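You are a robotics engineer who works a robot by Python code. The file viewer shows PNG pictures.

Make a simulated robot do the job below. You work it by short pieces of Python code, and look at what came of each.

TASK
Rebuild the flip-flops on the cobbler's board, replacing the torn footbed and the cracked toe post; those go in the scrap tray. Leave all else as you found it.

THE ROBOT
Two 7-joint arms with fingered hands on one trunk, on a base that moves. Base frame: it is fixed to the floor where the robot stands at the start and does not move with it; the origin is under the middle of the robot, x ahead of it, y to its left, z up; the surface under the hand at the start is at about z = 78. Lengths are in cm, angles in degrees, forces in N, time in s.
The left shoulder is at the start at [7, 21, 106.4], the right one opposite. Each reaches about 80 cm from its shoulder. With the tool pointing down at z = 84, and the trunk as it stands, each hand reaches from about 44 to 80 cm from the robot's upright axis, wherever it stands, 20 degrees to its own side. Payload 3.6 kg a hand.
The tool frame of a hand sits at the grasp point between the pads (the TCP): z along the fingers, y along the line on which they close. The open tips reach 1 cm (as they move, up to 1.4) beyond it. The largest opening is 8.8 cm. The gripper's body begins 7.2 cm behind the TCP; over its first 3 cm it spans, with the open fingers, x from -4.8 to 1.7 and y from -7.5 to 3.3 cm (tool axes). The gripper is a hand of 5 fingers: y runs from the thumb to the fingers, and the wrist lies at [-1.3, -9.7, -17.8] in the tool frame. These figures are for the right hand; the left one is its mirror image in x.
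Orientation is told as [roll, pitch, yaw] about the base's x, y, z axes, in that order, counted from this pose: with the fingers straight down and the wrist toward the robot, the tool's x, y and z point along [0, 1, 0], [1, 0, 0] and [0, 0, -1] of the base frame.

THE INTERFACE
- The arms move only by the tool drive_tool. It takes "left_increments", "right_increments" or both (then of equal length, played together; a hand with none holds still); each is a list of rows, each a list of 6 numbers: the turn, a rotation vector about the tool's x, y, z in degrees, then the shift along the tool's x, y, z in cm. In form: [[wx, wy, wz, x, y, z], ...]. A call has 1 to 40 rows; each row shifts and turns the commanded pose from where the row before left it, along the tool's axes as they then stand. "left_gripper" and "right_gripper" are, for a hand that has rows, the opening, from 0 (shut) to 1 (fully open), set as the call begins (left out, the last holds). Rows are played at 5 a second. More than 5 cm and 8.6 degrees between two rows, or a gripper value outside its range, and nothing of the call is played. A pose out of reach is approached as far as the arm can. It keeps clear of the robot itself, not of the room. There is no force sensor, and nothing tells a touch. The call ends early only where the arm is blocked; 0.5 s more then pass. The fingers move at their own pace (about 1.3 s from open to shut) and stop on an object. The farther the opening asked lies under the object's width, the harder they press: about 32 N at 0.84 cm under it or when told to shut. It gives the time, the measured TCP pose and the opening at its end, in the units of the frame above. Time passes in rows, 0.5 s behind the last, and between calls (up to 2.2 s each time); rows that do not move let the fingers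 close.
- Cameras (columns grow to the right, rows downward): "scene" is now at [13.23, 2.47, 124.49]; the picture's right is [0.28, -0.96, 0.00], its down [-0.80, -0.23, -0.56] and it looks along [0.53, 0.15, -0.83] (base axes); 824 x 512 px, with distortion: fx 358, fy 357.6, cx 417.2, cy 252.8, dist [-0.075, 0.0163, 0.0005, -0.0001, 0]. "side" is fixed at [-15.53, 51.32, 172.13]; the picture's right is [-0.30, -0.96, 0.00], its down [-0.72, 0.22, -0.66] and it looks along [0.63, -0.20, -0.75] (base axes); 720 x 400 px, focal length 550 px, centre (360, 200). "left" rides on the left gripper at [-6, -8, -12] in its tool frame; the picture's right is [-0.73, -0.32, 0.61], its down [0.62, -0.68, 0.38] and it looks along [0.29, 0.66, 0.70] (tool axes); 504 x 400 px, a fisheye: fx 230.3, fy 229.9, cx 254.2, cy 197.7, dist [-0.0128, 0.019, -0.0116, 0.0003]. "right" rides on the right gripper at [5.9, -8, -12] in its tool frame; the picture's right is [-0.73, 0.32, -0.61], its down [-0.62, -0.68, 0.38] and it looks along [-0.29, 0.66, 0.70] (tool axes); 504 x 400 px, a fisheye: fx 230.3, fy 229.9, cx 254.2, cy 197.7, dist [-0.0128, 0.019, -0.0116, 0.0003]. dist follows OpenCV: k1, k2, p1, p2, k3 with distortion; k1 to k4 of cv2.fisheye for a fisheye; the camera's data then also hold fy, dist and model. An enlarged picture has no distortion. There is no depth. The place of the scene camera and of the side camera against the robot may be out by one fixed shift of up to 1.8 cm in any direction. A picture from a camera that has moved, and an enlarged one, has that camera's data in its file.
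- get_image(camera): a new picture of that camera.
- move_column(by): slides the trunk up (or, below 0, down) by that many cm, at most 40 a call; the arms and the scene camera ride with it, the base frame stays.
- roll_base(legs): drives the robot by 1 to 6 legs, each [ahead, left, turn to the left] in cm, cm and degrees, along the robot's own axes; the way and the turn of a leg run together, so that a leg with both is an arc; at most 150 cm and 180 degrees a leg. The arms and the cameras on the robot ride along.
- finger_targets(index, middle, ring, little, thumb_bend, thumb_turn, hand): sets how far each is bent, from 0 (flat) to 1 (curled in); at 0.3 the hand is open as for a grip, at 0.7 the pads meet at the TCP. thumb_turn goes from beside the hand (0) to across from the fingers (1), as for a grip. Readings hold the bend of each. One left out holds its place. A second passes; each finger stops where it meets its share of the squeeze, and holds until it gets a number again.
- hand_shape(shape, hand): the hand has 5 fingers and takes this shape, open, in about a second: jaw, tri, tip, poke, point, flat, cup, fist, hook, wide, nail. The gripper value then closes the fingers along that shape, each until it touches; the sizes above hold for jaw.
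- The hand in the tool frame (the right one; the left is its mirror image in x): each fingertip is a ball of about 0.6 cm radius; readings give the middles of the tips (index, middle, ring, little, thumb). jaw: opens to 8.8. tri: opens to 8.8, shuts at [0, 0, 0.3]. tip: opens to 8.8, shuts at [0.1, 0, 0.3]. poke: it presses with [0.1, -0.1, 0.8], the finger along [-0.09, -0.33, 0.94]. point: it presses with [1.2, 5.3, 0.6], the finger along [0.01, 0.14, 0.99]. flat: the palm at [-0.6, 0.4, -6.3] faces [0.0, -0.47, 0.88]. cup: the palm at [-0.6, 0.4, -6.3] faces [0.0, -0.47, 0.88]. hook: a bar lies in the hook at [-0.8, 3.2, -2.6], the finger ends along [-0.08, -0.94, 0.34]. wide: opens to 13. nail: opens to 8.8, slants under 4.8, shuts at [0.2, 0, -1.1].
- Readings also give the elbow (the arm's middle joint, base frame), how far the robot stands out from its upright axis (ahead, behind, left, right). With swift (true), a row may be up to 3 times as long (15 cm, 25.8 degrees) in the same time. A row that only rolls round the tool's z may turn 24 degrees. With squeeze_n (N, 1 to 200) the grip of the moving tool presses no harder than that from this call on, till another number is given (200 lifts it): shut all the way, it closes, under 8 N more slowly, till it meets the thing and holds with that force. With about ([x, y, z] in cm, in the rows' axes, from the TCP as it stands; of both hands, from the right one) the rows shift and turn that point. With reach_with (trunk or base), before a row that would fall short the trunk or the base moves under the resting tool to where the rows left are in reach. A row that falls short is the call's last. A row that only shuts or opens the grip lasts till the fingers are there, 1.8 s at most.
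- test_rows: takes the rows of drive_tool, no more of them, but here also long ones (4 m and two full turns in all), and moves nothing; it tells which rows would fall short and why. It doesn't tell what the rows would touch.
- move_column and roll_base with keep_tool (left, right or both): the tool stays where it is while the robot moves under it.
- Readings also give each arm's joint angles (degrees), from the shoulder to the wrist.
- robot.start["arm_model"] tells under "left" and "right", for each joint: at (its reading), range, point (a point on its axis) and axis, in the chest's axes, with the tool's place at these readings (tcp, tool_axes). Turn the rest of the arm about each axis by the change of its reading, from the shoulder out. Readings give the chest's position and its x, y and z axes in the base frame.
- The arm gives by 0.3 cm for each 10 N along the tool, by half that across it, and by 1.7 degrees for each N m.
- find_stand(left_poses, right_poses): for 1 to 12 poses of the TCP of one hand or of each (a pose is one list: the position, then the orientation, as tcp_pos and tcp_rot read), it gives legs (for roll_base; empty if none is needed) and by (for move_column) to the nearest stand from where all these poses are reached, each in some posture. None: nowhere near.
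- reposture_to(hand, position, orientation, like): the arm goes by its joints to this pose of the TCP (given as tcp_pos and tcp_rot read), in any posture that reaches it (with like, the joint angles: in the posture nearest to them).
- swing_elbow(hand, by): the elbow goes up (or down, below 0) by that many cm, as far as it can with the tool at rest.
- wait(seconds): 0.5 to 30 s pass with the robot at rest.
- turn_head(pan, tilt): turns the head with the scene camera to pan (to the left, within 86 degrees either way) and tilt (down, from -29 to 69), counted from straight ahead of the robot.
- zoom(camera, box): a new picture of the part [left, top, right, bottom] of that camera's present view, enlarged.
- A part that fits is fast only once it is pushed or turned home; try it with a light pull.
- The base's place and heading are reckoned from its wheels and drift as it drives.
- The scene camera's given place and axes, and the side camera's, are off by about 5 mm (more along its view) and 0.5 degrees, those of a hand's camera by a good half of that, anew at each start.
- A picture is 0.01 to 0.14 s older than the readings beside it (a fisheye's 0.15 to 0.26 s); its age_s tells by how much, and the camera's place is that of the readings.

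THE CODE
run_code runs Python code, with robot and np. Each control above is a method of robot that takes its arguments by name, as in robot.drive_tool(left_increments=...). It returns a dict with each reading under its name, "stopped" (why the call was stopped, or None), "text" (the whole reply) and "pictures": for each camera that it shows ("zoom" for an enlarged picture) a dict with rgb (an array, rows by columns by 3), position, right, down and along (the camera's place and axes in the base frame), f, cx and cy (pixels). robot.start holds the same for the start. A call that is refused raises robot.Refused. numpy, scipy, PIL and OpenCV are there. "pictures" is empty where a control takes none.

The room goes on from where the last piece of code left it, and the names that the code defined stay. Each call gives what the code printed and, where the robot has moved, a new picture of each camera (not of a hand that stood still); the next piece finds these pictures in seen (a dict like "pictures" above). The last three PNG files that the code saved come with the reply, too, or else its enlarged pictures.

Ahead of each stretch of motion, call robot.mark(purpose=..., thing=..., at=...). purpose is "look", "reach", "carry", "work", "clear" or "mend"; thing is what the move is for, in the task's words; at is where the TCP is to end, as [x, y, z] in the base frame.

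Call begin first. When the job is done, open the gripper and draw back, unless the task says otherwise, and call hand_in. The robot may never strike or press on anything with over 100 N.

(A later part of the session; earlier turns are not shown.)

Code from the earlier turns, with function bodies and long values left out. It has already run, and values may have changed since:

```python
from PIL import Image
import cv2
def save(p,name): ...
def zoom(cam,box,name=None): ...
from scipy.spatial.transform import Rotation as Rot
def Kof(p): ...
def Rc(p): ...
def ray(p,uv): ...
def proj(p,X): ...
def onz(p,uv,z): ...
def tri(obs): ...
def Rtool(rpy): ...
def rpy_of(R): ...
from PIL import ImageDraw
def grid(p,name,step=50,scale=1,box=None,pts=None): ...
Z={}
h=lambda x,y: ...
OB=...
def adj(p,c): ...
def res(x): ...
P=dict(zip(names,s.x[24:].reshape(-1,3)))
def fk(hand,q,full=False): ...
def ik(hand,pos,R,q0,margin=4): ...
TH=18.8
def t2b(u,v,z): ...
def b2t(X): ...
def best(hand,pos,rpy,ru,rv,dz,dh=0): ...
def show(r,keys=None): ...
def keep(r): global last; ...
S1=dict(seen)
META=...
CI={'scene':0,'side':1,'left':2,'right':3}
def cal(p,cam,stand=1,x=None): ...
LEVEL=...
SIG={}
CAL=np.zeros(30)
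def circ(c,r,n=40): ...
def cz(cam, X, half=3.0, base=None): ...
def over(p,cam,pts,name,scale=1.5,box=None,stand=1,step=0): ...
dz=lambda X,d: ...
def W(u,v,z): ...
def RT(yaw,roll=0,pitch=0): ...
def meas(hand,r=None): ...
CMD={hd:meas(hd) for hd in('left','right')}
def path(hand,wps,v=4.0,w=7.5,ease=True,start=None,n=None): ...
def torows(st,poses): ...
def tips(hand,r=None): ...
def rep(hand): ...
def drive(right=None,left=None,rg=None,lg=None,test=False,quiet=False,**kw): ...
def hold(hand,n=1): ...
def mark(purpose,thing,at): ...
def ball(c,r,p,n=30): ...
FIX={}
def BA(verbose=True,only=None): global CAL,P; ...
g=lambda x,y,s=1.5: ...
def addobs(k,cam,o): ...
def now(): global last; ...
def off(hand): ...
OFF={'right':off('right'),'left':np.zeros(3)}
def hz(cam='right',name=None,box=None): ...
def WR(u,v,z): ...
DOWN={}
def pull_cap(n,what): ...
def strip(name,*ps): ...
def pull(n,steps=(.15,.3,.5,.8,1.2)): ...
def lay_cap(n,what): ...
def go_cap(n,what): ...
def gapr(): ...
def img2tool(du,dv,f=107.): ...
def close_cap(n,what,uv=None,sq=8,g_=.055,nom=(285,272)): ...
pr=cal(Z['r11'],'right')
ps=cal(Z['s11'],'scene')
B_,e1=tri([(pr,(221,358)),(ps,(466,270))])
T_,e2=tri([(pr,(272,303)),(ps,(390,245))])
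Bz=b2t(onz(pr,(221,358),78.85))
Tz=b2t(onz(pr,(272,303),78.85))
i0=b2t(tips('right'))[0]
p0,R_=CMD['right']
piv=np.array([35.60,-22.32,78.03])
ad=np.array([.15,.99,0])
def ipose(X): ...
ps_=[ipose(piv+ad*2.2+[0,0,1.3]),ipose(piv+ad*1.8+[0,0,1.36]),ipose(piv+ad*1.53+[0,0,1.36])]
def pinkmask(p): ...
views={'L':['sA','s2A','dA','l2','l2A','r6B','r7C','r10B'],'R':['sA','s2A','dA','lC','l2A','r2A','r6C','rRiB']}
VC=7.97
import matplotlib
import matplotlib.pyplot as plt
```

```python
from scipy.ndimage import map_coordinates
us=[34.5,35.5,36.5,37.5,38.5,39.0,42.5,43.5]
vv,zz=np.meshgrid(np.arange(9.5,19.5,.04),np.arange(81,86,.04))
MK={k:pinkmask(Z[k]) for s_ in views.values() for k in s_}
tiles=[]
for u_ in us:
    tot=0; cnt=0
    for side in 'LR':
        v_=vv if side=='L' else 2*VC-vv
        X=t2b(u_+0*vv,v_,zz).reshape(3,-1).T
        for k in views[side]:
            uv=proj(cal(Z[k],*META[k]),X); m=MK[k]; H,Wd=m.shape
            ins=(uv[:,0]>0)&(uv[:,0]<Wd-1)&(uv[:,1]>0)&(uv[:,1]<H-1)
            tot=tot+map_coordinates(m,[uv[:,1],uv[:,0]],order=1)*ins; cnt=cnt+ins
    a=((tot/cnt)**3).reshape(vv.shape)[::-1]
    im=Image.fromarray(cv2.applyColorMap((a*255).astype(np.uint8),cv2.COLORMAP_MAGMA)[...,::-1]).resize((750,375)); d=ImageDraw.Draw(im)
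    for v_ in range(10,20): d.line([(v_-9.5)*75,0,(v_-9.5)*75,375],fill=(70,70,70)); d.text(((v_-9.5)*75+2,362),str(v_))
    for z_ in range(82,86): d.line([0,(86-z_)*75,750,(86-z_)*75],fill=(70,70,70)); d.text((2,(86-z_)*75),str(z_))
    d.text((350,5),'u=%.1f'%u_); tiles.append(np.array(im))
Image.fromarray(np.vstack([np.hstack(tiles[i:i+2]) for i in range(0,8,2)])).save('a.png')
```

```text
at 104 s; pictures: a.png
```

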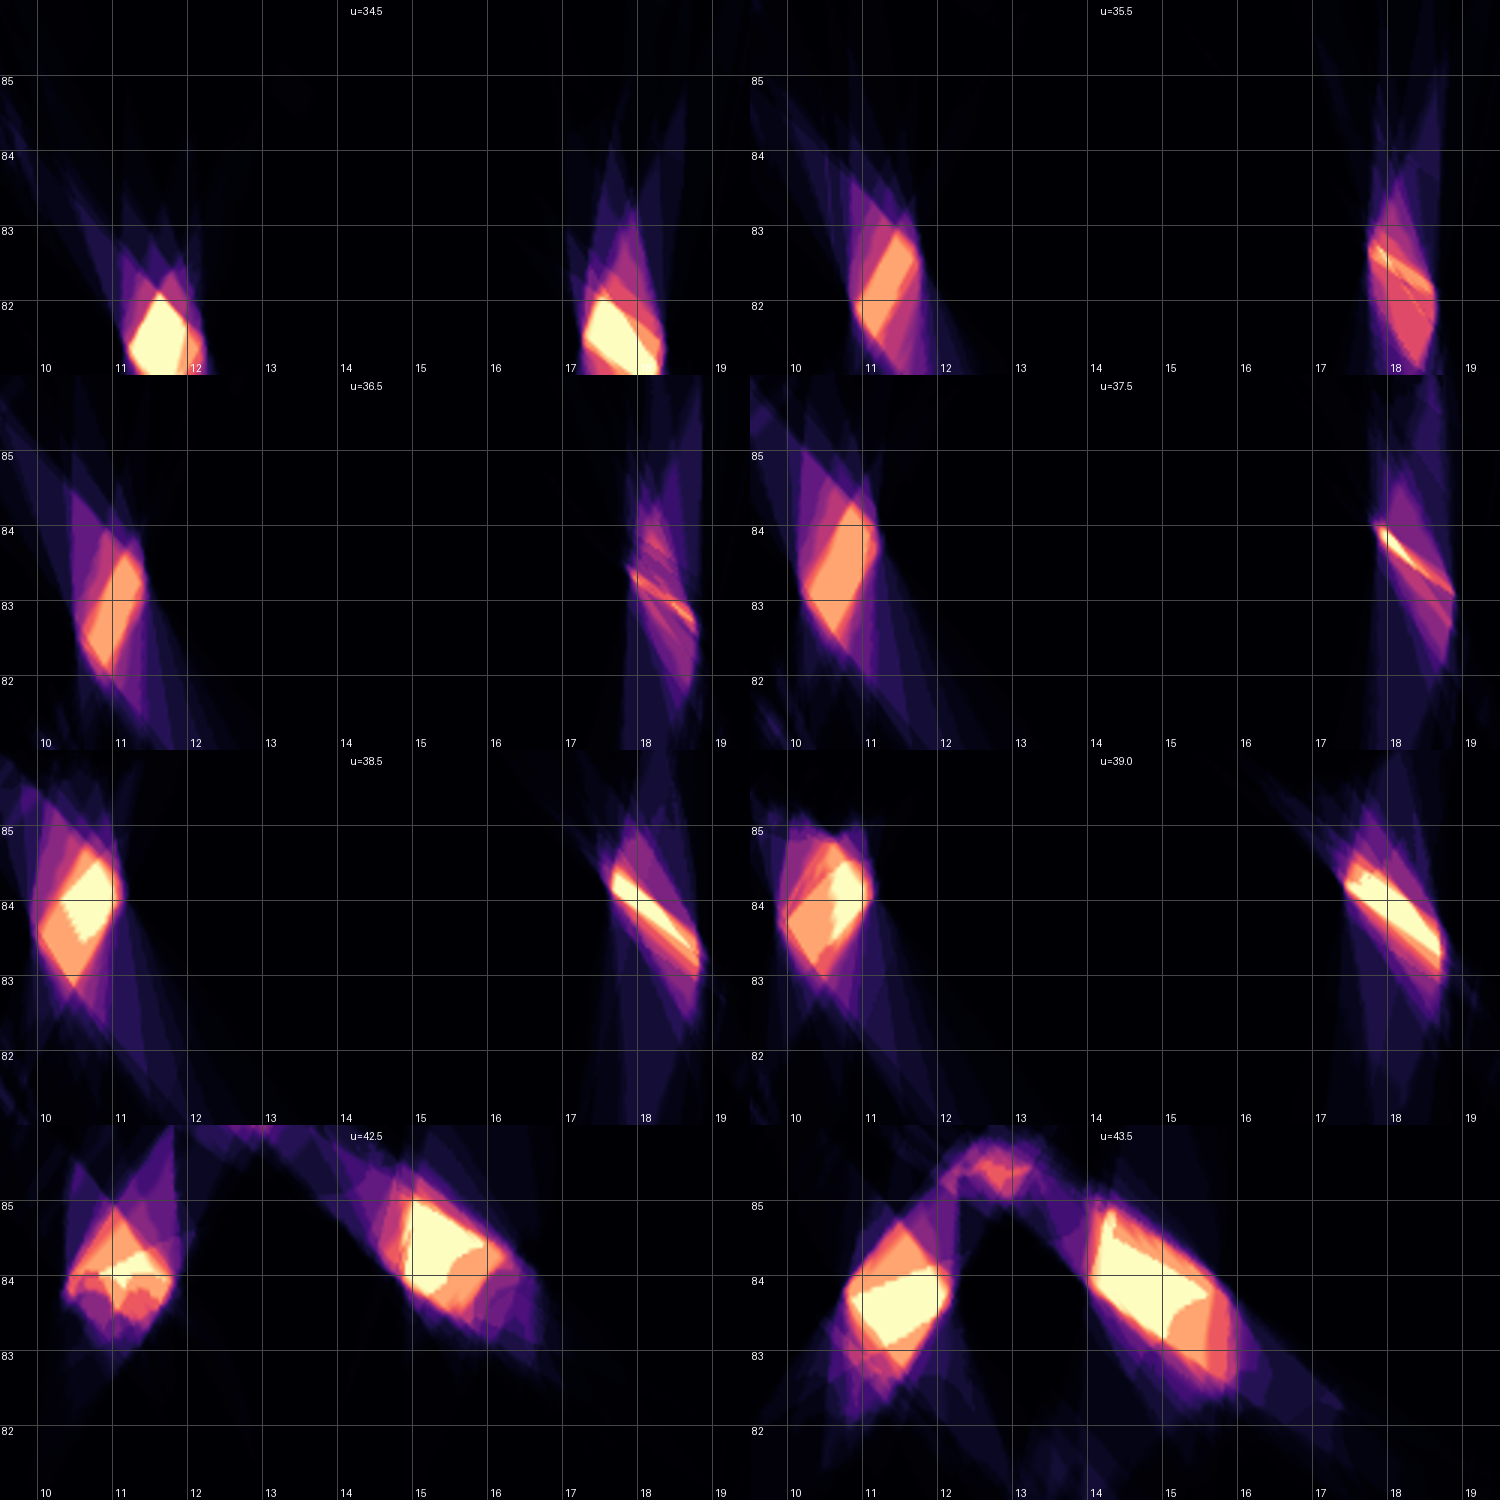

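```python
sc=cal(S1['scene'],'scene'); sd=cal(S1['side'],'side')
print('sheet TR',b2t(tri([(sc,(366,11)),(sd,(286,123))])[0]),'BR',b2t(tri([(sc,(365,173)),(sd,(340,256))])[0]))
CMD['left']=meas('left')
def WL_(u,v,z): return W(u,v,z)-OFF['left']
def xform(piv,to,yaw=0,pitch=0,roll=0):
    Rz=Rot.from_euler('z',TH,degrees=True).as_matrix()
    Q=Rz@Rot.from_euler('ZYX',[yaw,pitch,roll],degrees=True).as_matrix()@Rz.T
    return lambda p,R:(W(*to)+Q@(p-W(*piv)),Q@R)
GS=(W(37.45,14.5,83.2),RT(-86,0,-15))
SET=xform((34.5,14.7,81.05),(58,0,78.55),15,12.2)
sp=SET(*GS); print(b2t(sp[0]),[b2t(SET(P[n],np.eye(3))[0]) for n in('Lt','Li','Lo')])
ppL=path('left',[(W(37,22,95),RT(-55,0,-10)),(dz(GS[0],5),GS[1])],v=3.8)
t=drive(left=ppL+path('left',[GS,(dz(GS[0],5),None),(dz(sp[0],6),sp[1]),sp],start=ppL[-1],v=4.9),test=True); print(len(ppL))
```

```text
sheet TR [ 73.75  18.18 103.39] BR [58.28 17.4  79.04]
[61.28  0.67 80.03] [array([69.55,  1.11, 79.72]), array([57.33, -3.01, 79.87]), array([55.83,  2.28, 79.86])]
left hand would fall short: row 22, 23, 24, 25, 26, 27, 28 (row 22: joint 1, 2 at its end (1 is at the shoulder); short by 4.1 cm and 2.0 degrees; another posture of the arm reaches the last pose; with reach_with the robot looks for a place from which the rows are in reach)
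left fingertips at the last pose, as now bent (base frame): [[60.3, 16.1, 80.0], [61.5, 16.9, 80.0], [62.6, 17.7, 80.3], [63.4, 18.6, 82.0], [54.6, 24.2, 80.1]]
13
at 104 s; pictures: scene, side
```

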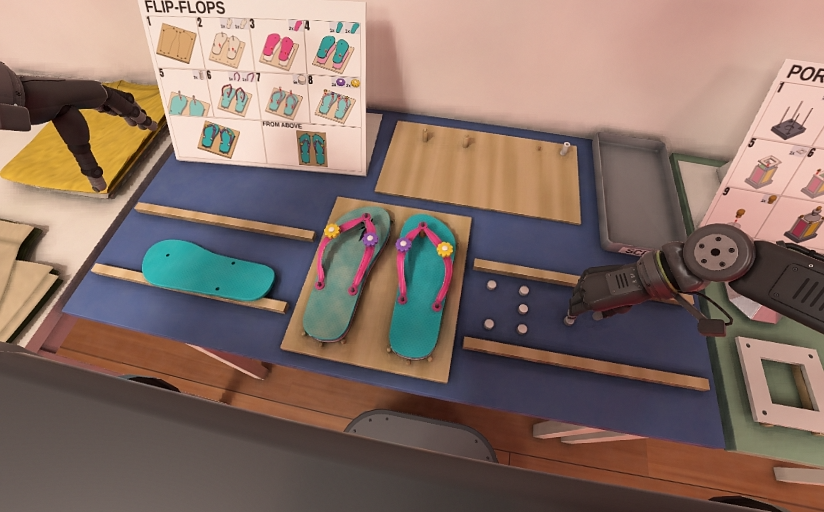

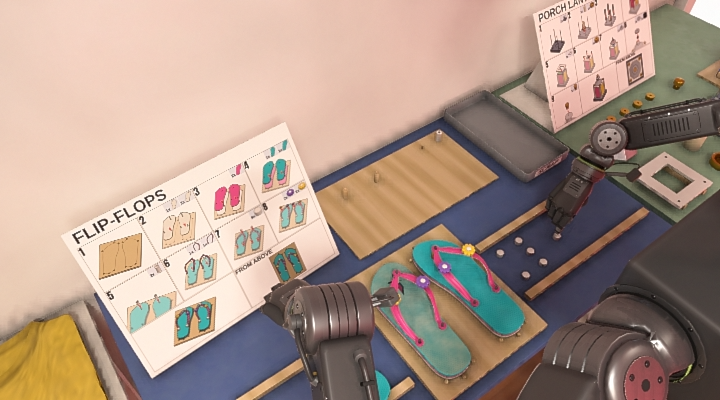

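```python
def chest(): return np.array(last['chest position'],float),np.array(last['chest axes'],float)
def ikw(hand,pose,q0,margin=4):
    c,A=chest(); return ik(hand,A@(pose[0]-c),A@pose[1],q0,margin)
def fkw(hand,q):
    c,A=chest(); p,R,pts,_=fk(hand,q,True); return c+A.T@p,A.T@R,c+pts@A
pre=(W(37.0,14.5,92),GS[1])
for q0 in([40,60,-65,120,70,-60,-40],[20,60,-40,130,70,-60,-40],[60,55,-85,130,70,-40,-40]):
    q,e,_=ikw('left',pre,q0); print(q,e,b2t(fkw('left',q)[2][3]))
    q2,e,_=ikw('left',GS,q); print('   ',q2,e)
q,e,_=ikw('left',pre,[40,60,-65,120,70,-60,-40]); qa=np.array(last['left_joint angles'])
for s_ in np.linspace(0,1,9):
    p,R,pts=fkw('left',qa+(q-qa)*s_); print(b2t(p),b2t(R[:,2]),b2t(pts[3]))
qL=q
```

```text
[ 42.22  74.47 -54.45 134.91  83.6  -50.75 -38.11] 0.005048274094032744 [ 14.45  46.92 109.97]
    [ 33.95  69.63 -61.15 126.52  74.27 -41.89 -43.59] 0.0024019547227387586
[ 23.15  67.87 -32.09 134.89  81.14 -60.   -39.64] 0.0011503368402741364 [ 13.53  45.83 105.63]
    [ 15.1   63.17 -38.29 126.51  72.4  -51.76 -47.65] 0.001401206814215042
[ 65.07  76.92 -79.53 134.94  85.26 -44.39 -37.23] 0.014335642479826447 [ 15.19  47.23 112.99]
    [ 56.19  71.79 -86.44 126.52  75.16 -34.21 -40.18] 0.0030619428152771654
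[ 35.3  37.4 104.4] [-0. -0. -1.] [  0.56  47.5  109.96]
[ 36.76  33.84 102.22] [ 0.   -0.01 -1.  ] [  2.52  47.49 108.63]
[ 37.91  30.12 100.42] [ 0.02 -0.01 -1.  ] [  4.59  47.42 107.72]
[38.65 26.45 98.9 ] [ 0.05 -0.   -1.  ] [  6.66  47.32 107.23]
[38.97 23.03 97.54] [ 0.09  0.   -1.  ] [  8.65  47.2  107.16]
[38.89 20.02 96.22] [ 0.13  0.01 -0.99] [ 10.48  47.08 107.45]
[38.49 17.55 94.88] [ 0.17  0.01 -0.98] [ 12.09  46.99 108.05]
[37.83 15.69 93.47] [ 0.22  0.01 -0.98] [ 13.42  46.93 108.92]
[37.  14.5 92. ] [ 0.26  0.   -0.97] [ 14.45  46.92 109.97]
at 104 s; pictures: none, as the robot has not moved
```

```python
mark('reach','strap of the left flip-flop',GS[0])
keep(robot.hand_shape(shape='wide',hand='left'))
pre=(W(37.2,14.5,90),GS[1])
r=keep(robot.reposture_to(hand='left',position=[float(x) for x in pre[0]],orientation=[float(x) for x in rpy_of(pre[1])],like=[23,68,-32,135,81,-60,-40]))
print(r['stopped']); CMD['left']=pre; rep('left')
Z['l13']=zoom('left',[150,130,370,350]); grid(Z['l13'],'a.png',scale=2,step=0)
```

```text
None
left at [37.2  14.56 90.06] err [-0.    0.06  0.06] rot err [0.11 0.37 0.23] w 12.91 q [21.5, 67.2, -33.7, 134.1, 78.4, -58.4, -40.1]
   tips [[-0.41, 7.0, -1.21], [0.92, 7.04, -1.13], [2.26, 7.07, -1.41], [3.89, 6.58, -3.3], [-0.03, -7.11, -1.39]] bend [0.13, 0.15, 0.12, 0.0, 0.0, 1.0]
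at 108 s; pictures: scene, left, side, a.png
```

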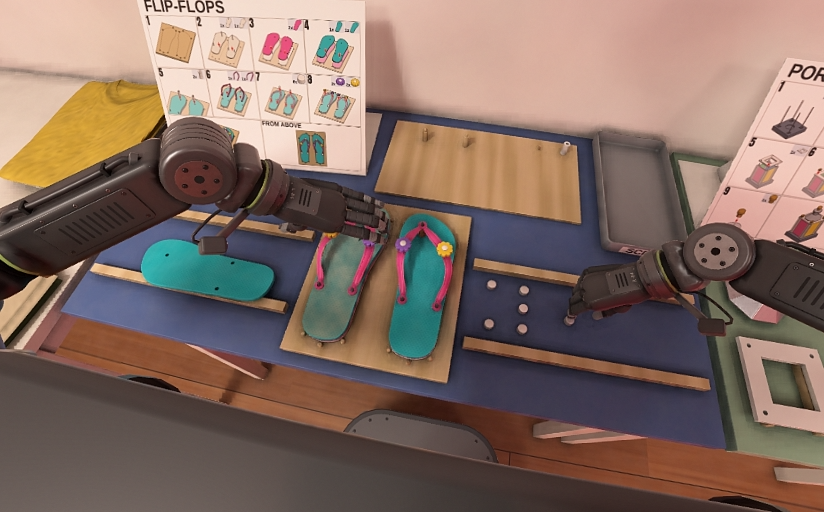

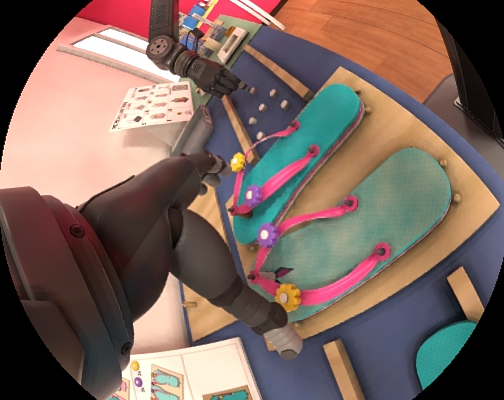

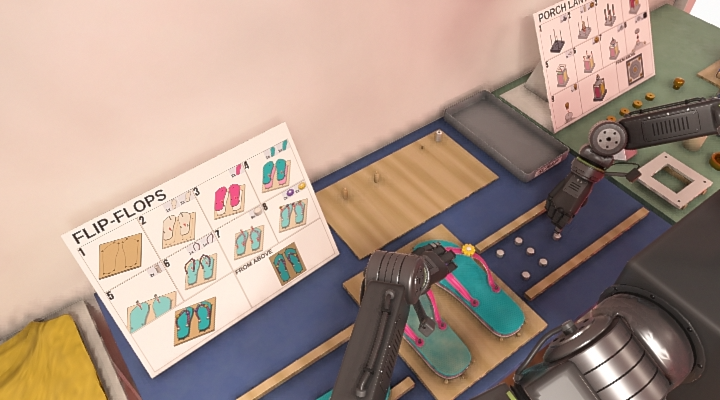

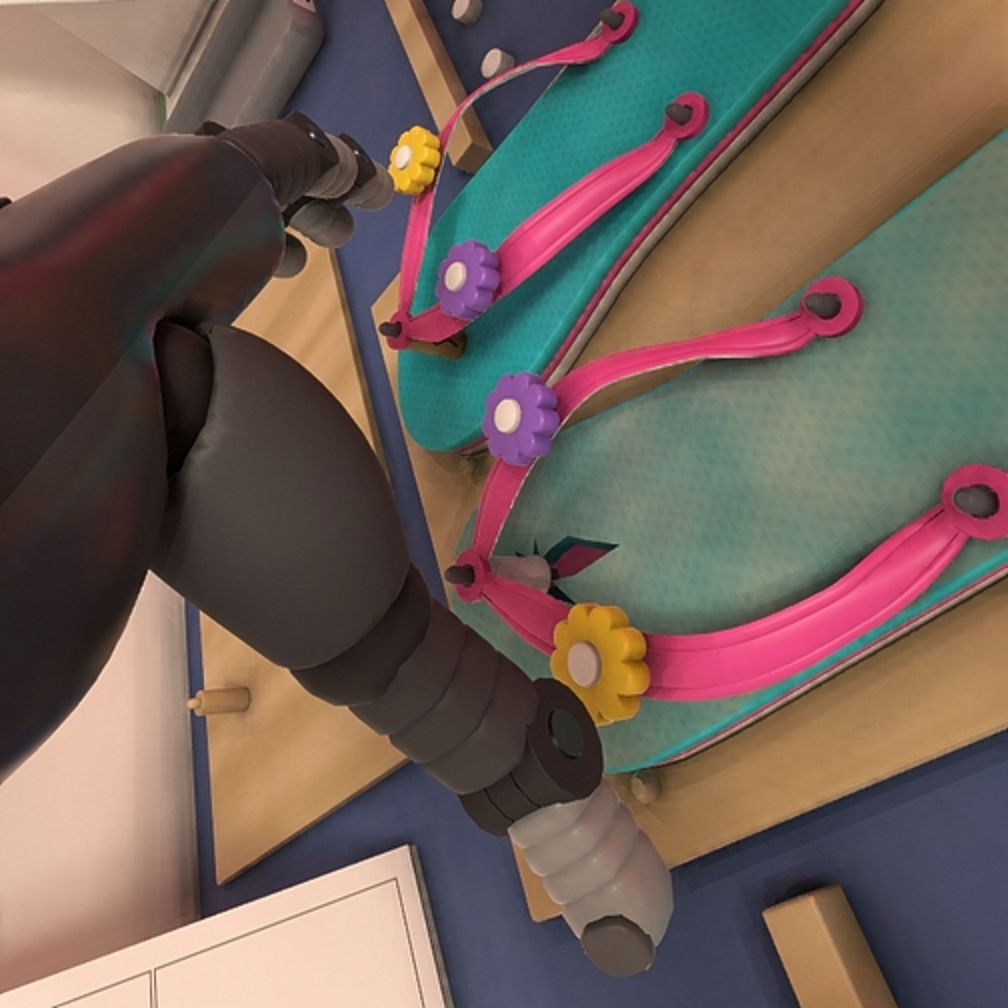

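```python
Z['l13B']=zoom('left',[330,180,410,270]); Z['l13C']=zoom('left',[235,75,335,175]); Z['s13']=zoom('scene',[470,270,585,340]); Z['s13B']=zoom('scene',[305,262,450,320]); Z['l13D']=zoom('left',[225,195,295,295])
grid(Z['l13B'],'a.png',scale=2,step=0); grid(Z['l13C'],'b.png',scale=2,step=0)
Image.fromarray(np.vstack([Z['s13']['rgb'],Z['s13B']['rgb']])).save('c.png'); print(Z['s13']['rgb'].shape)
```

```text
(511, 824, 3)
at 108 s; pictures: a.png, b.png, c.png
```

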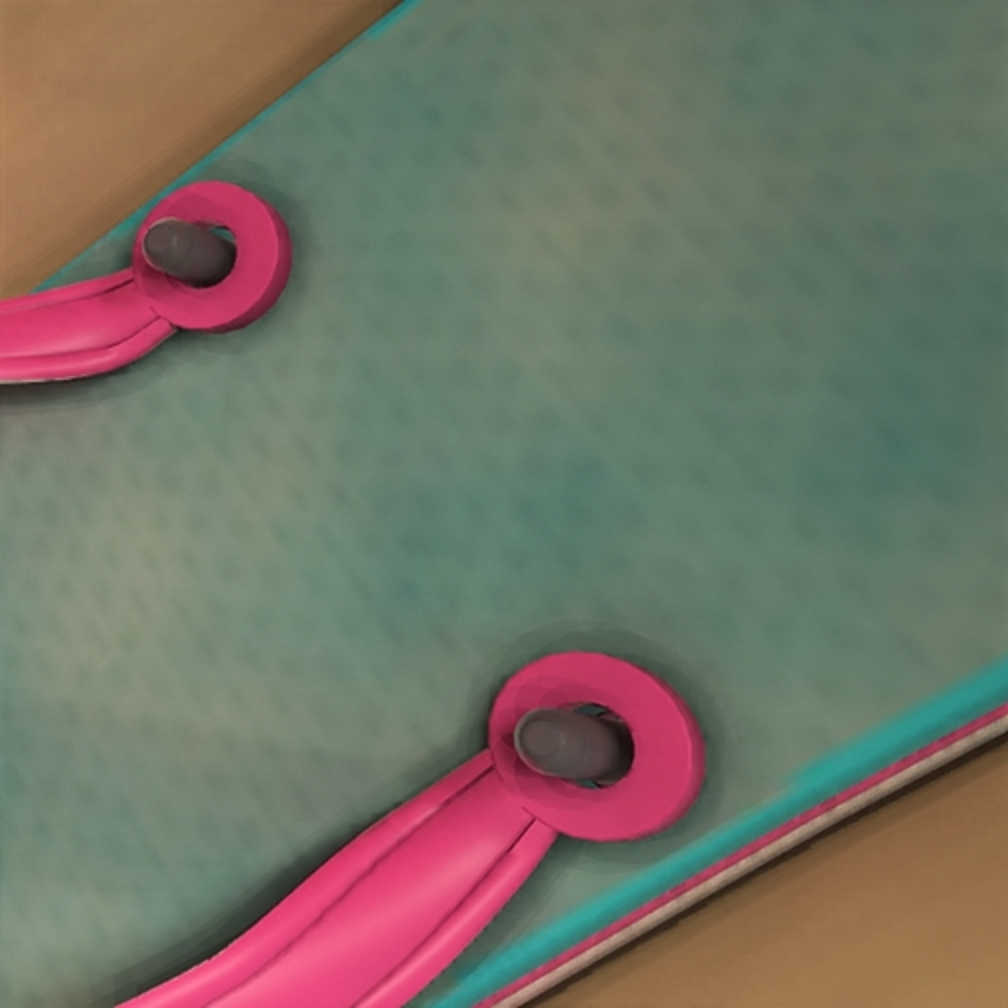

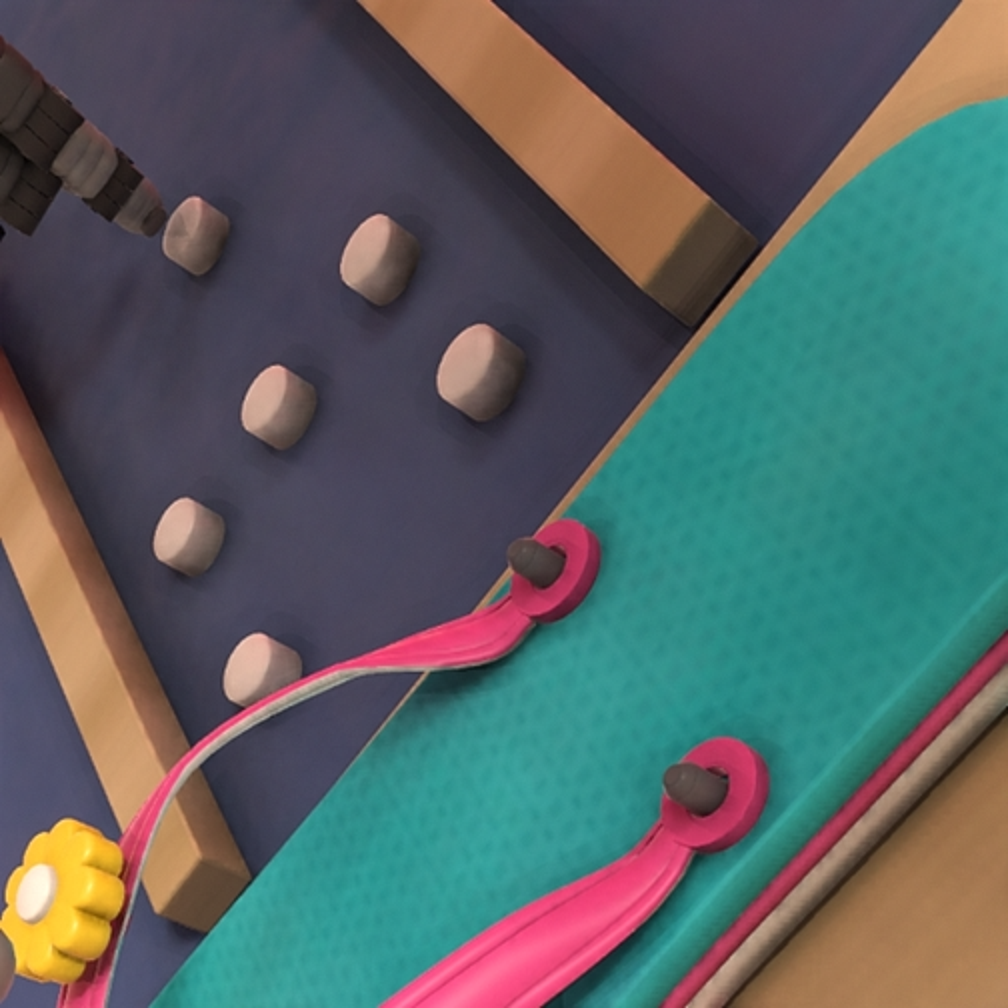

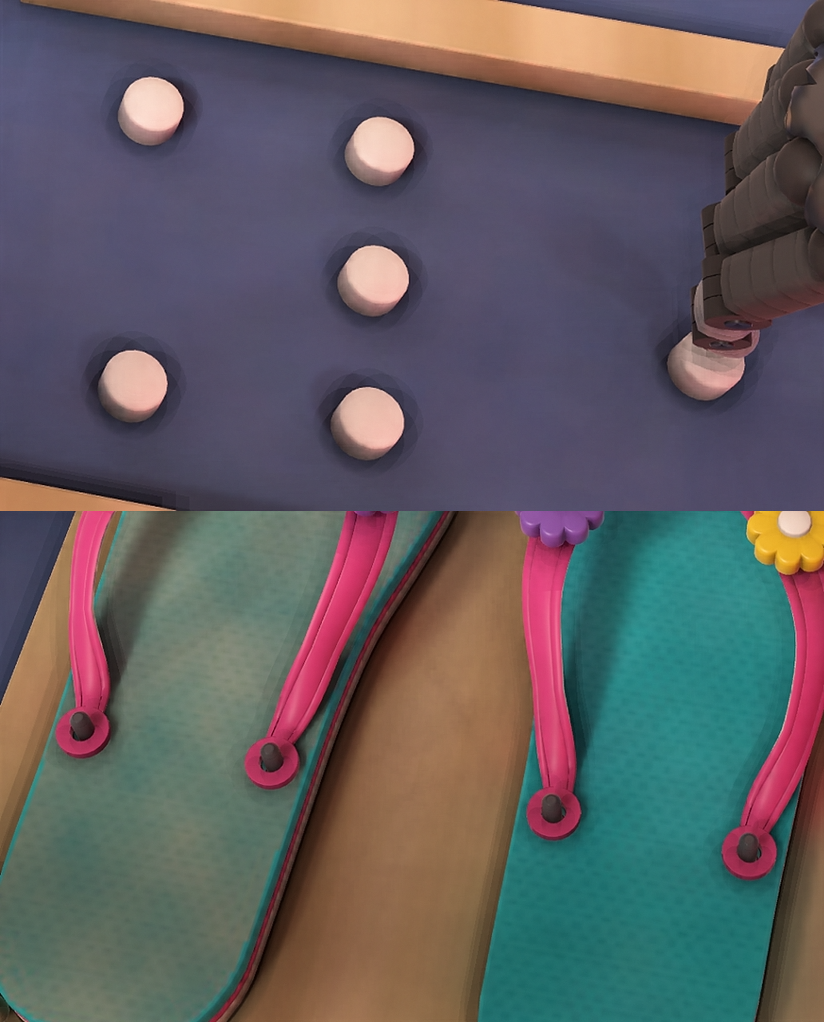

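```python
import time
addobs('l13','left',dict(Ly=h(582,664),Lp=h(506,415),Rp=h(456,277),Ry=h(402,157),pLt=h(451,575),pRt=h(384,329),peg1=h(191,705)))
addobs('l13B','left',dict(eLi=h(206,256),pLi=h(162,243),eLo=h(591,746),pLo=h(537,741)))
addobs('l13C','left',dict(eRo=h(551,568),pRo=h(517,555),eRi=h(711,793),pRi=h(674,780),Ry=h(34,893),kRi=h(181,232),kLo=h(365,254),kRo=h(466,368),kLi=h(265,403),kLt=h(174,533),kRt=h(247,672)))
addobs('s13','scene',dict(kRt=(153,105),kLt=(383,145),kLi=(377,275),kRo=(135,380),kLo=(371,418),kRi=(711,358)))
addobs('s13B','scene',dict(eLo=(82,219),pLo=(80,208),eLi=(272,249),pLi=(271,238),eRi=(554,299),pRi=(553,288),eRo=(749,339),pRo=(750,328)))
addobs('r9B','right',dict(eLi=h(513,266),pLi=h(559,271)))
addobs('r8B','right',dict(eRi=h(443,388),pRi=h(462,387)))
addobs('r10B','right',dict(eRi=h(330,320),pRi=h(339,323),eLi=h(729,287),pLi=h(744,292),eLo=h(892,269),pLo=h(909,275)))
addobs('r7B','right',dict(pRt=h(851,611),Rp=h(574,579),Lp=h(599,130)))
for n,uv in dict(Ro=(265,292),Rt=(281,287),Lt=(284,282),Li=(279,274),Lo=(277,276)).items():
    Z['rk'+n]=DOWN[n][2]; addobs('rk'+n,'right',{'k'+n:uv}); SIG['rk'+n]=2
addobs('r12','right',dict(kRi=(258,236))); SIG.update(r12=1.5,l13B=1.2,l13C=1.2,r9B=1.5,r8B=1.5,s13=1.5)
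del OB['sRo']
LEVEL+= [['kRo','kRi','kRt','kLo','kLi','kLt'],['eLo','eLi','eRo','eRi'],['pLo','pLi','pRo','pRi'],['pLt','pRt']]
t0=time.time(); BA(only=[n for n in 'Ro Ri Rt Lo Li Lt Ly Lp kRo kRi kRt kLo kLi kLt eLo eLi eRo eRi pLo pLi pRo pRi pLt pRt bNL pNL post hi ho ht'.split()]); print(time.time()-t0)
```

```text
cost 195.9691675464154 901
[[-0.16 -0.13  0.37  0.14  0.15  0.54]
 [ 0.66  0.07  0.35  0.12  0.19  0.08]
 [ 0.03 -0.25 -0.18 -0.03 -0.54 -0.  ]
 [-0.15 -0.29  0.37  0.27 -0.04 -0.01]
 [-0.01 -1.05 -0.54 -0.05  0.02  0.03]]
Li [32.85 11.98 82.02] [0.03 0.03 0.06]
Lo [32.78 17.49 81.98] [0.03 0.04 0.06]
Lp [40.54 10.65 85.23] [0.03 0.03 0.06]
Lt [45.48 12.78 84.58] [0.03 0.03 0.07]
Ly [40.97 17.22 85.22] [0.03 0.04 0.07]
Ri [32.83  4.   82.02] [0.03 0.03 0.06]
Ro [32.76 -1.48 82.06] [0.03 0.03 0.06]
Rt [45.5   3.17 84.59] [0.03 0.03 0.07]
bNL [22.2  20.91 79.05] [0.07 0.09 0.08]
cB off [ 0.01  0.05 -0.  ]
cT off [-0.04  0.12  0.02]
eLi [32.83 12.09 81.06] [0.04 0.04 0.08]
eLo [32.71 17.63 81.07] [0.04 0.04 0.08]
eRi [32.87  4.   81.06] [0.03 0.03 0.08]
eRo [32.73 -1.47 81.07] [0.04 0.04 0.08]
hi [34.54 34.64 79.09] [0.05 0.07 0.1 ]
ho [29.12 34.53 80.03] [0.05 0.06 0.09]
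ht [33.66 47.26 79.22] [0.07 0.11 0.12]
i3 off [-0.04  0.04 -0.06]
kLi [ 36.03 -15.31  78.64] [0.04 0.05 0.08]
kLo [ 32.56 -15.32  78.66] [0.04 0.05 0.08]
kLt [ 39.35 -15.26  78.67] [0.04 0.05 0.08]
kRi [ 35.47 -22.86  78.65] [0.04 0.05 0.08]
kRo [ 32.46 -10.07  78.63] [0.04 0.05 0.08]
kRt [39.38 -9.83 78.65] [0.04 0.05 0.08]
m3 off [-0.02  0.08 -0.  ]
pLi [32.89 12.06 81.76] [0.03 0.04 0.07]
pLo [32.81 17.55 81.75] [0.04 0.04 0.07]
pLt [48.14 11.55 82.05] [2.46 0.34 1.96]
pNL [55.21 14.38 78.53] [0.08 0.06 0.1 ]
pRi [32.87  4.04 81.75] [0.03 0.03 0.07]
pRo [32.82 -1.42 81.74] [0.03 0.03 0.07]
pRt [47.23  1.95 82.07] [1.75 0.51 1.96]
post [ 73.08 -22.42  81.22] [0.13 0.08 0.12]
t3 off [-0.17  0.1  -0.02]
sA {'Li': [-2.6, -0.7]}
r9D {'cT': [2.4, 0.8], 'peg': [-1.4, -2.4]}
l13 {'pRt': [8.8, 6.6]}
r9B {'eLi': [3.2, -0.7]}
66.21806788444519
at 108 s; pictures: none, as the robot has not moved
```

```python
def BA(only=None,iters=12):
    global CAL,P,DP
    cnt={}
    for o in OB.values():
        for n in o: cnt[n]=cnt.get(n,0)+1
    lev={n for g_ in LEVEL for n in g_}
    names=sorted(n for n in cnt if cnt[n]>=2 or n in lev or n in FIX)
    X0=[]
    for n in names:
        if n in P: X0.append(P[n])
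        elif n in FIX: X0.append(FIX[n][0])
        else: X0.append(tri([(cal(Z[k],*META[k]),o[n]) for k,o in OB.items() if n in o])[0])
    ix={n:i for i,n in enumerate(names)}; keys=list(OB); nk=len(keys); o0=30+6*nk
    x=np.r_[CAL,np.zeros(6*nk),np.ravel(X0)]; N=len(x)
    pri=np.r_[[.5]*3,[.5]*3,[1.5]*3,[.7]*3,[.3]*12,[1.]*3,[.6]*3,([.04]*3+[.1]*3)*nk]
    for it in range(iters):
        H=np.zeros((N,N)); b=np.zeros(N); cost=0; dd={}
        def acc(idx,J,r):
            nonlocal cost
            H[np.ix_(idx,idx)]+=J.T@J; b[idx]+=J.T@r; cost+=r@r/2
        for j,k in enumerate(keys):
            o=OB[k]; ns=[n for n in o if n in ix]
            if not ns: continue
            cam,st=META[k]; uv=np.array([o[n] for n in ns]); sg=SIG.get(k,0.7 if k[0] in 'lrS' else 1.0)
            ci=list(range(6*CI[cam],6*CI[cam]+6))+list(range(24,30))+list(range(30+6*j,36+6*j)); pi=[o0+3*ix[n]+a for n in ns for a in range(3)]
            def f(x,d=0): return (proj(adj(cal(Z[k],cam,st,x=x),x[30+6*j:36+6*j]),x[pi].reshape(-1,3)+d)-uv).ravel()/sg
            r=f(x); dd[k]=dict(zip(ns,r.reshape(-1,2)*sg)); J=np.zeros((len(r),len(ci)+len(pi)))
            for a,i in enumerate(ci):
                if (24<=i<27 and cam!='scene') or (27<=i<30 and st): continue
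                y=x.copy(); y[i]+=1e-4; J[:,a]=(f(y)-r)/1e-4
            for a in range(3):
                d=(f(x,np.eye(3)[a]*1e-4)-r)/1e-4
                for m in range(len(ns)): J[2*m:2*m+2,len(ci)+3*m+a]=d[2*m:2*m+2]
            w=(1+(r/2)**2)**-.25; acc(ci+pi,J*w[:,None],r*w)
        for g_ in LEVEL:
            idx=[o0+3*ix[n]+2 for n in g_ if n in ix]; J=(np.eye(len(idx))-1/len(idx))/.03; acc(idx,J,J@x[idx])
        for n,(q,sg) in FIX.items():
            if n in ix: idx=[o0+3*ix[n]+a for a in range(3)]; sg=np.ones(3)*sg; acc(idx,np.diag(1/sg),(x[idx]-q)/sg)
        acc(list(range(o0)),np.diag(1/pri),x[:o0]/pri)
        dx=-np.linalg.solve(H+1e-3*np.eye(N),b); x=x+dx
        if np.abs(dx).max()<.003: break
    CAL=x[:30].copy(); P.update(dict(zip(names,x[o0:].reshape(-1,3)))); DP=dict(zip(keys,x[30:o0].reshape(-1,6)))
    sd=np.sqrt(np.diag(np.linalg.inv(H+1e-3*np.eye(N))))
    print('cost',round(cost,1),'it',it); print(CAL.reshape(5,6))
    for n in (only or []): print(n,b2t(P[n]),sd[o0+3*ix[n]:][:3])
    for k,d in dd.items():
        bb={n:e.round(1).tolist() for n,e in d.items() if np.abs(e).max()>2.5}
        if bb: print(k,bb)
P['pLt']=dz(P['Lt'],-.25); P['pRt']=dz(P['Rt'],-.25)
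FIX['pLt']=(dz(P['Lt'],-.25),np.array([.3,.3,.3]))
t0=time.time(); BA(only='Ro Ri Rt Lo Li Lt Ly Lp kRo eLo eLi eRo eRi pLo pLi pRo pRi pLt pRt bNL pNL post hi ho ht'.split()); print(time.time()-t0)
```

```text
cost 153.1 it 3
[[-0.2  -0.12  0.4   0.13  0.15  0.55]
 [ 0.57  0.05  0.41  0.13  0.14  0.11]
 [ 0.05 -0.24 -0.2  -0.06 -0.49  0.  ]
 [-0.16 -0.29  0.36  0.24 -0.05  0.01]
 [-0.01 -1.09 -0.52 -0.06  0.02  0.03]]
Ro [32.76 -1.47 82.06] [0.03 0.03 0.06]
Ri [32.83  4.   82.03] [0.03 0.03 0.06]
Rt [45.48  3.18 84.6 ] [0.03 0.03 0.06]
Lo [32.77 17.49 81.99] [0.03 0.03 0.06]
Li [32.84 11.98 82.03] [0.03 0.03 0.06]
Lt [45.46 12.78 84.59] [0.03 0.03 0.06]
Ly [40.96 17.22 85.23] [0.03 0.03 0.06]
Lp [40.53 10.65 85.24] [0.03 0.03 0.06]
kRo [ 32.45 -10.08  78.64] [0.04 0.04 0.07]
eLo [32.69 17.63 81.07] [0.04 0.04 0.07]
eLi [32.81 12.09 81.07] [0.03 0.03 0.07]
eRo [32.72 -1.46 81.07] [0.04 0.04 0.07]
eRi [32.86  4.   81.06] [0.03 0.03 0.07]
pLo [32.8  17.55 81.75] [0.04 0.04 0.07]
pLi [32.88 12.06 81.76] [0.03 0.03 0.07]
pRo [32.81 -1.42 81.74] [0.03 0.03 0.07]
pRi [32.86  4.05 81.75] [0.03 0.03 0.07]
pLt [45.51 12.85 84.35] [0.15 0.05 0.13]
pRt [45.47  3.2  84.35] [0.12 0.05 0.13]
bNL [22.19 20.91 79.06] [0.07 0.09 0.08]
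pNL [55.2  14.38 78.55] [0.08 0.06 0.09]
post [ 73.07 -22.41  81.24] [0.12 0.07 0.11]
hi [34.53 34.63 79.1 ] [0.05 0.07 0.09]
ho [29.12 34.53 80.04] [0.05 0.06 0.08]
ht [33.65 47.25 79.23] [0.06 0.11 0.11]
sA {'Li': [-2.6, -0.7]}
r9D {'cT': [2.6, 0.8]}
r9B {'eLi': [3.3, -0.8]}
0.6462836265563965
at 108 s; pictures: none, as the robot has not moved
```

```python
OFF['left']=t2b(0,.05,.06); OFF['right']=t2b(-.2,-.2,.15)
GS=(W(37.3,14.55,83.1),RT(-92,0,-15))
p=b2t(CMD['right'][0]+OFF['right'])
mark('reach','strap of the left flip-flop',GS[0])
pl=path('left',[(dz(GS[0],3.2)-OFF['left'],GS[1])],n=5)+[(dz(GS[0],e)-OFF['left'],GS[1]) for e in(2.1,1.1,.4,0)]
pr=path('right',[(WR(p[0]+.5,p[1]+.5,83.5),None),(WR(44,-11,88),RT(80))],n=9)
r=drive(left=pl,right=pr,lg=.785)
print(b2t(tips('left')))
Z['l14']=zoom('left',[190,140,400,350]); grid(Z['l14'],'a.png',scale=2,step=0)
Z['r14']=cz('right',W(39,13,83),8); grid(Z['r14'],'b.png',scale=2,step=0)
```

```text
right at [ 43.95 -10.87  88.1 ] err [-0.25 -0.07  0.25] rot err [-0.21 -0.06  0.1 ] w 2.71 q [77.5, 49.3, -94.0, 111.9, 90.4, -45.7, -22.3]
   tips [[0.05, 1.92, 0.34], [-0.62, -0.27, -4.02], [-2.06, -0.59, -4.68], [-3.17, -0.68, -5.15], [0.05, -1.99, 0.17]] bend [0.58, 0.93, 0.95, 0.96, 0.57, 1.0]
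left at [37.32 14.6  83.06] err [0.02 0.1  0.02] rot err [-0.22 -0.    0.23] w 10.33 q [17.3, 62.9, -39.5, 126.2, 75.5, -54.9, -53.4]
   tips [[-0.49, 5.68, -0.24], [0.94, 5.68, -0.06], [2.26, 5.79, -0.38], [3.62, 5.52, -2.12], [0.04, -5.68, -0.33]] bend [0.26, 0.26, 0.24, 0.19, 0.01, 0.99]
[[36.61  8.94 83.14]
 [38.04  8.9  83.33]
 [39.23  8.75 83.98]
 [40.1   8.98 86.02]
 [37.44 20.28 83.42]]
at 111 s; pictures: scene, right, left, side, a.png, b.png
```

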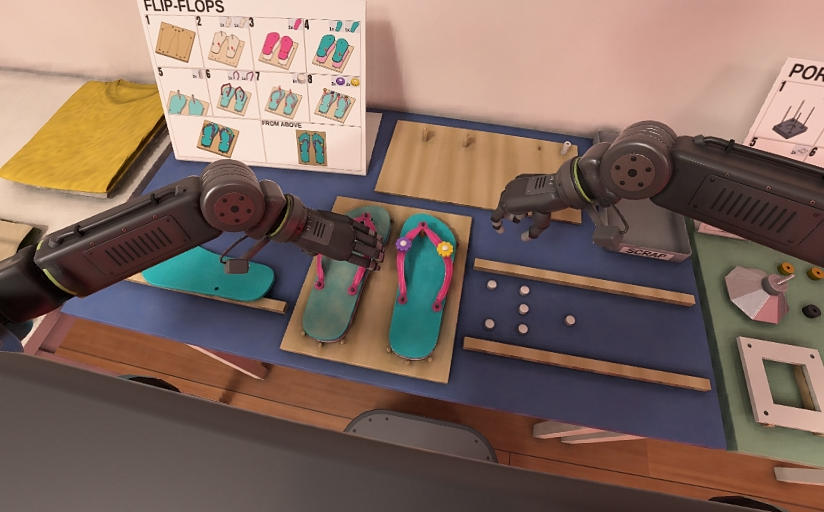

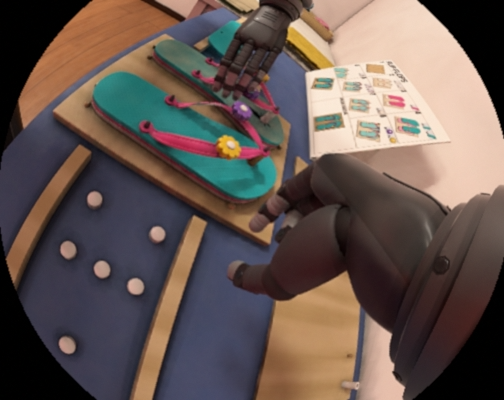

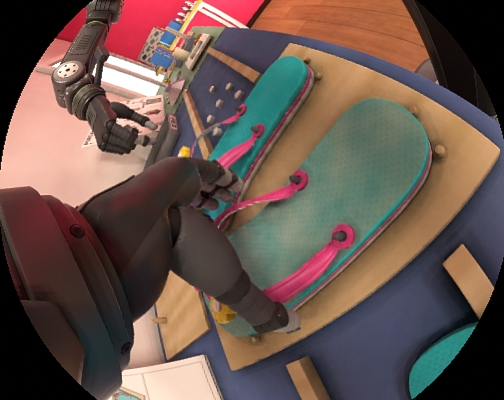

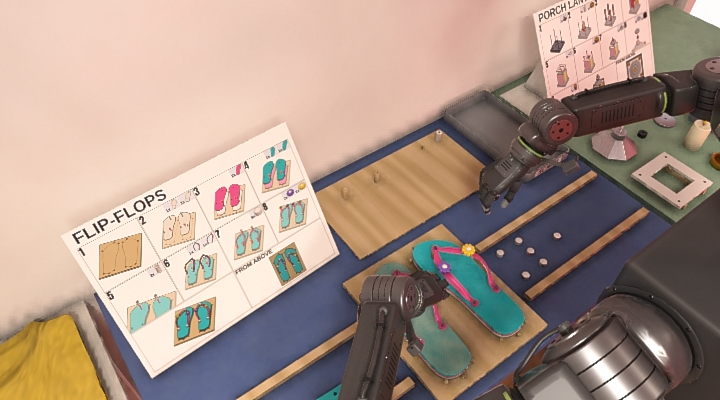

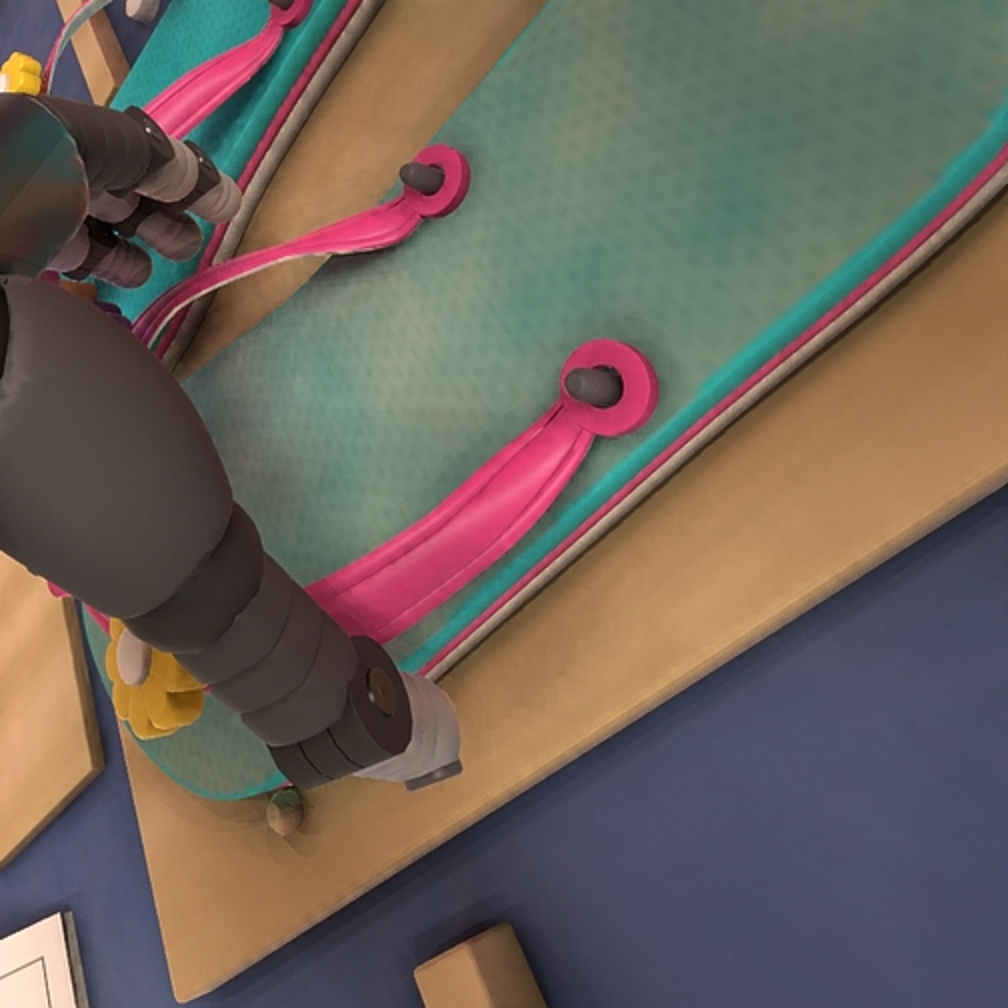

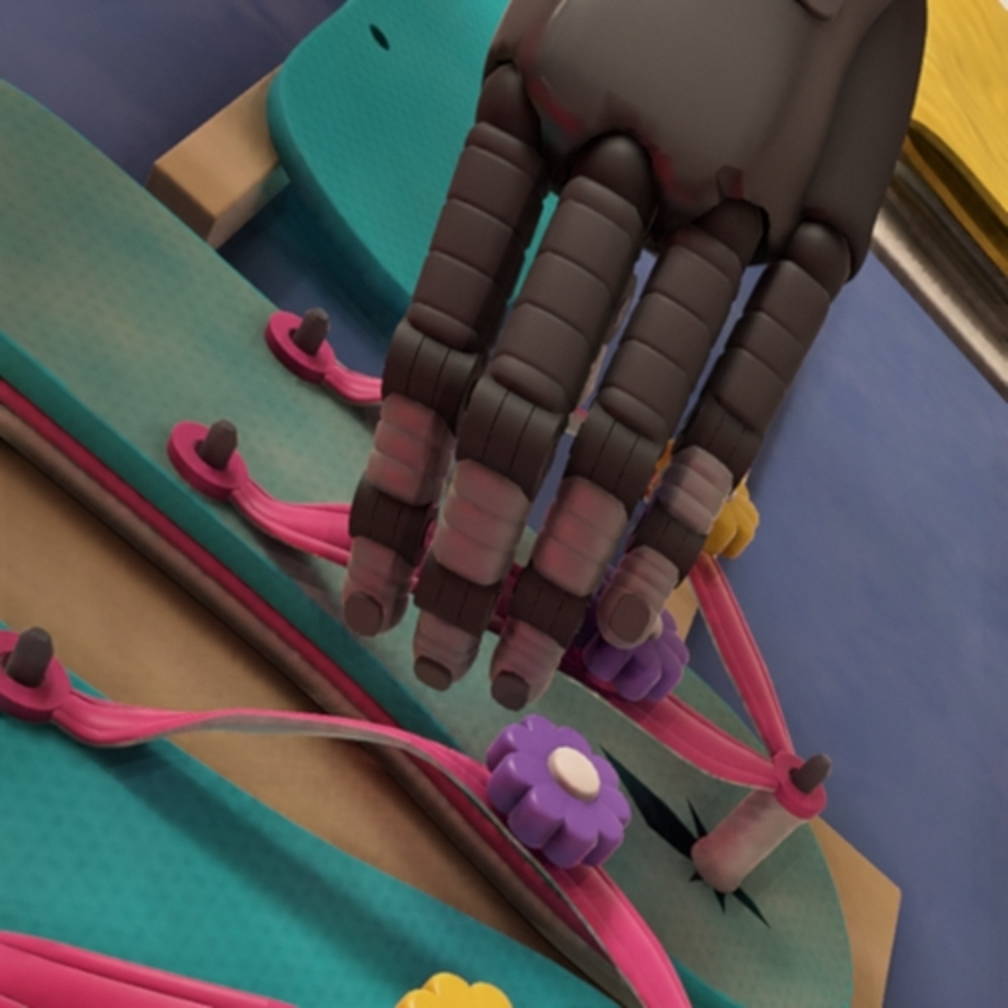

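```python
mark('work','strap of the left flip-flop',dz(GS[0],2))
r=drive(left=hold('left',1),lg=.585,squeeze_n=8)
print(b2t(tips('left')))
BOXL=[190,140,400,350]
a=zoom('left',BOXL); Z['l15']=a; b=cz('right',W(39,13,83),8); grid(a,'a.png',scale=2,step=0); grid(b,'b.png',scale=2,step=0)
```

```text
left at [37.23 14.4  83.14] err [-0.07 -0.1   0.1 ] rot err [-0.22 -0.1  -0.07] w 7.89 q [17.4, 62.9, -39.4, 126.3, 75.6, -55.0, -53.5]
   tips [[-0.51, 4.24, 0.41], [0.9, 4.54, 0.38], [2.3, 4.73, 0.03], [3.77, 4.56, -1.52], [0.01, -5.1, 0.16]] bend [0.36, 0.33, 0.32, 0.33, 0.34, 0.97]
[[36.69 10.18 82.59]
 [38.04  9.83 82.98]
 [39.29  9.59 83.69]
 [40.31  9.72 85.57]
 [37.46 19.5  83.01]]
at 112 s; pictures: scene, left, side, a.png, b.png
```

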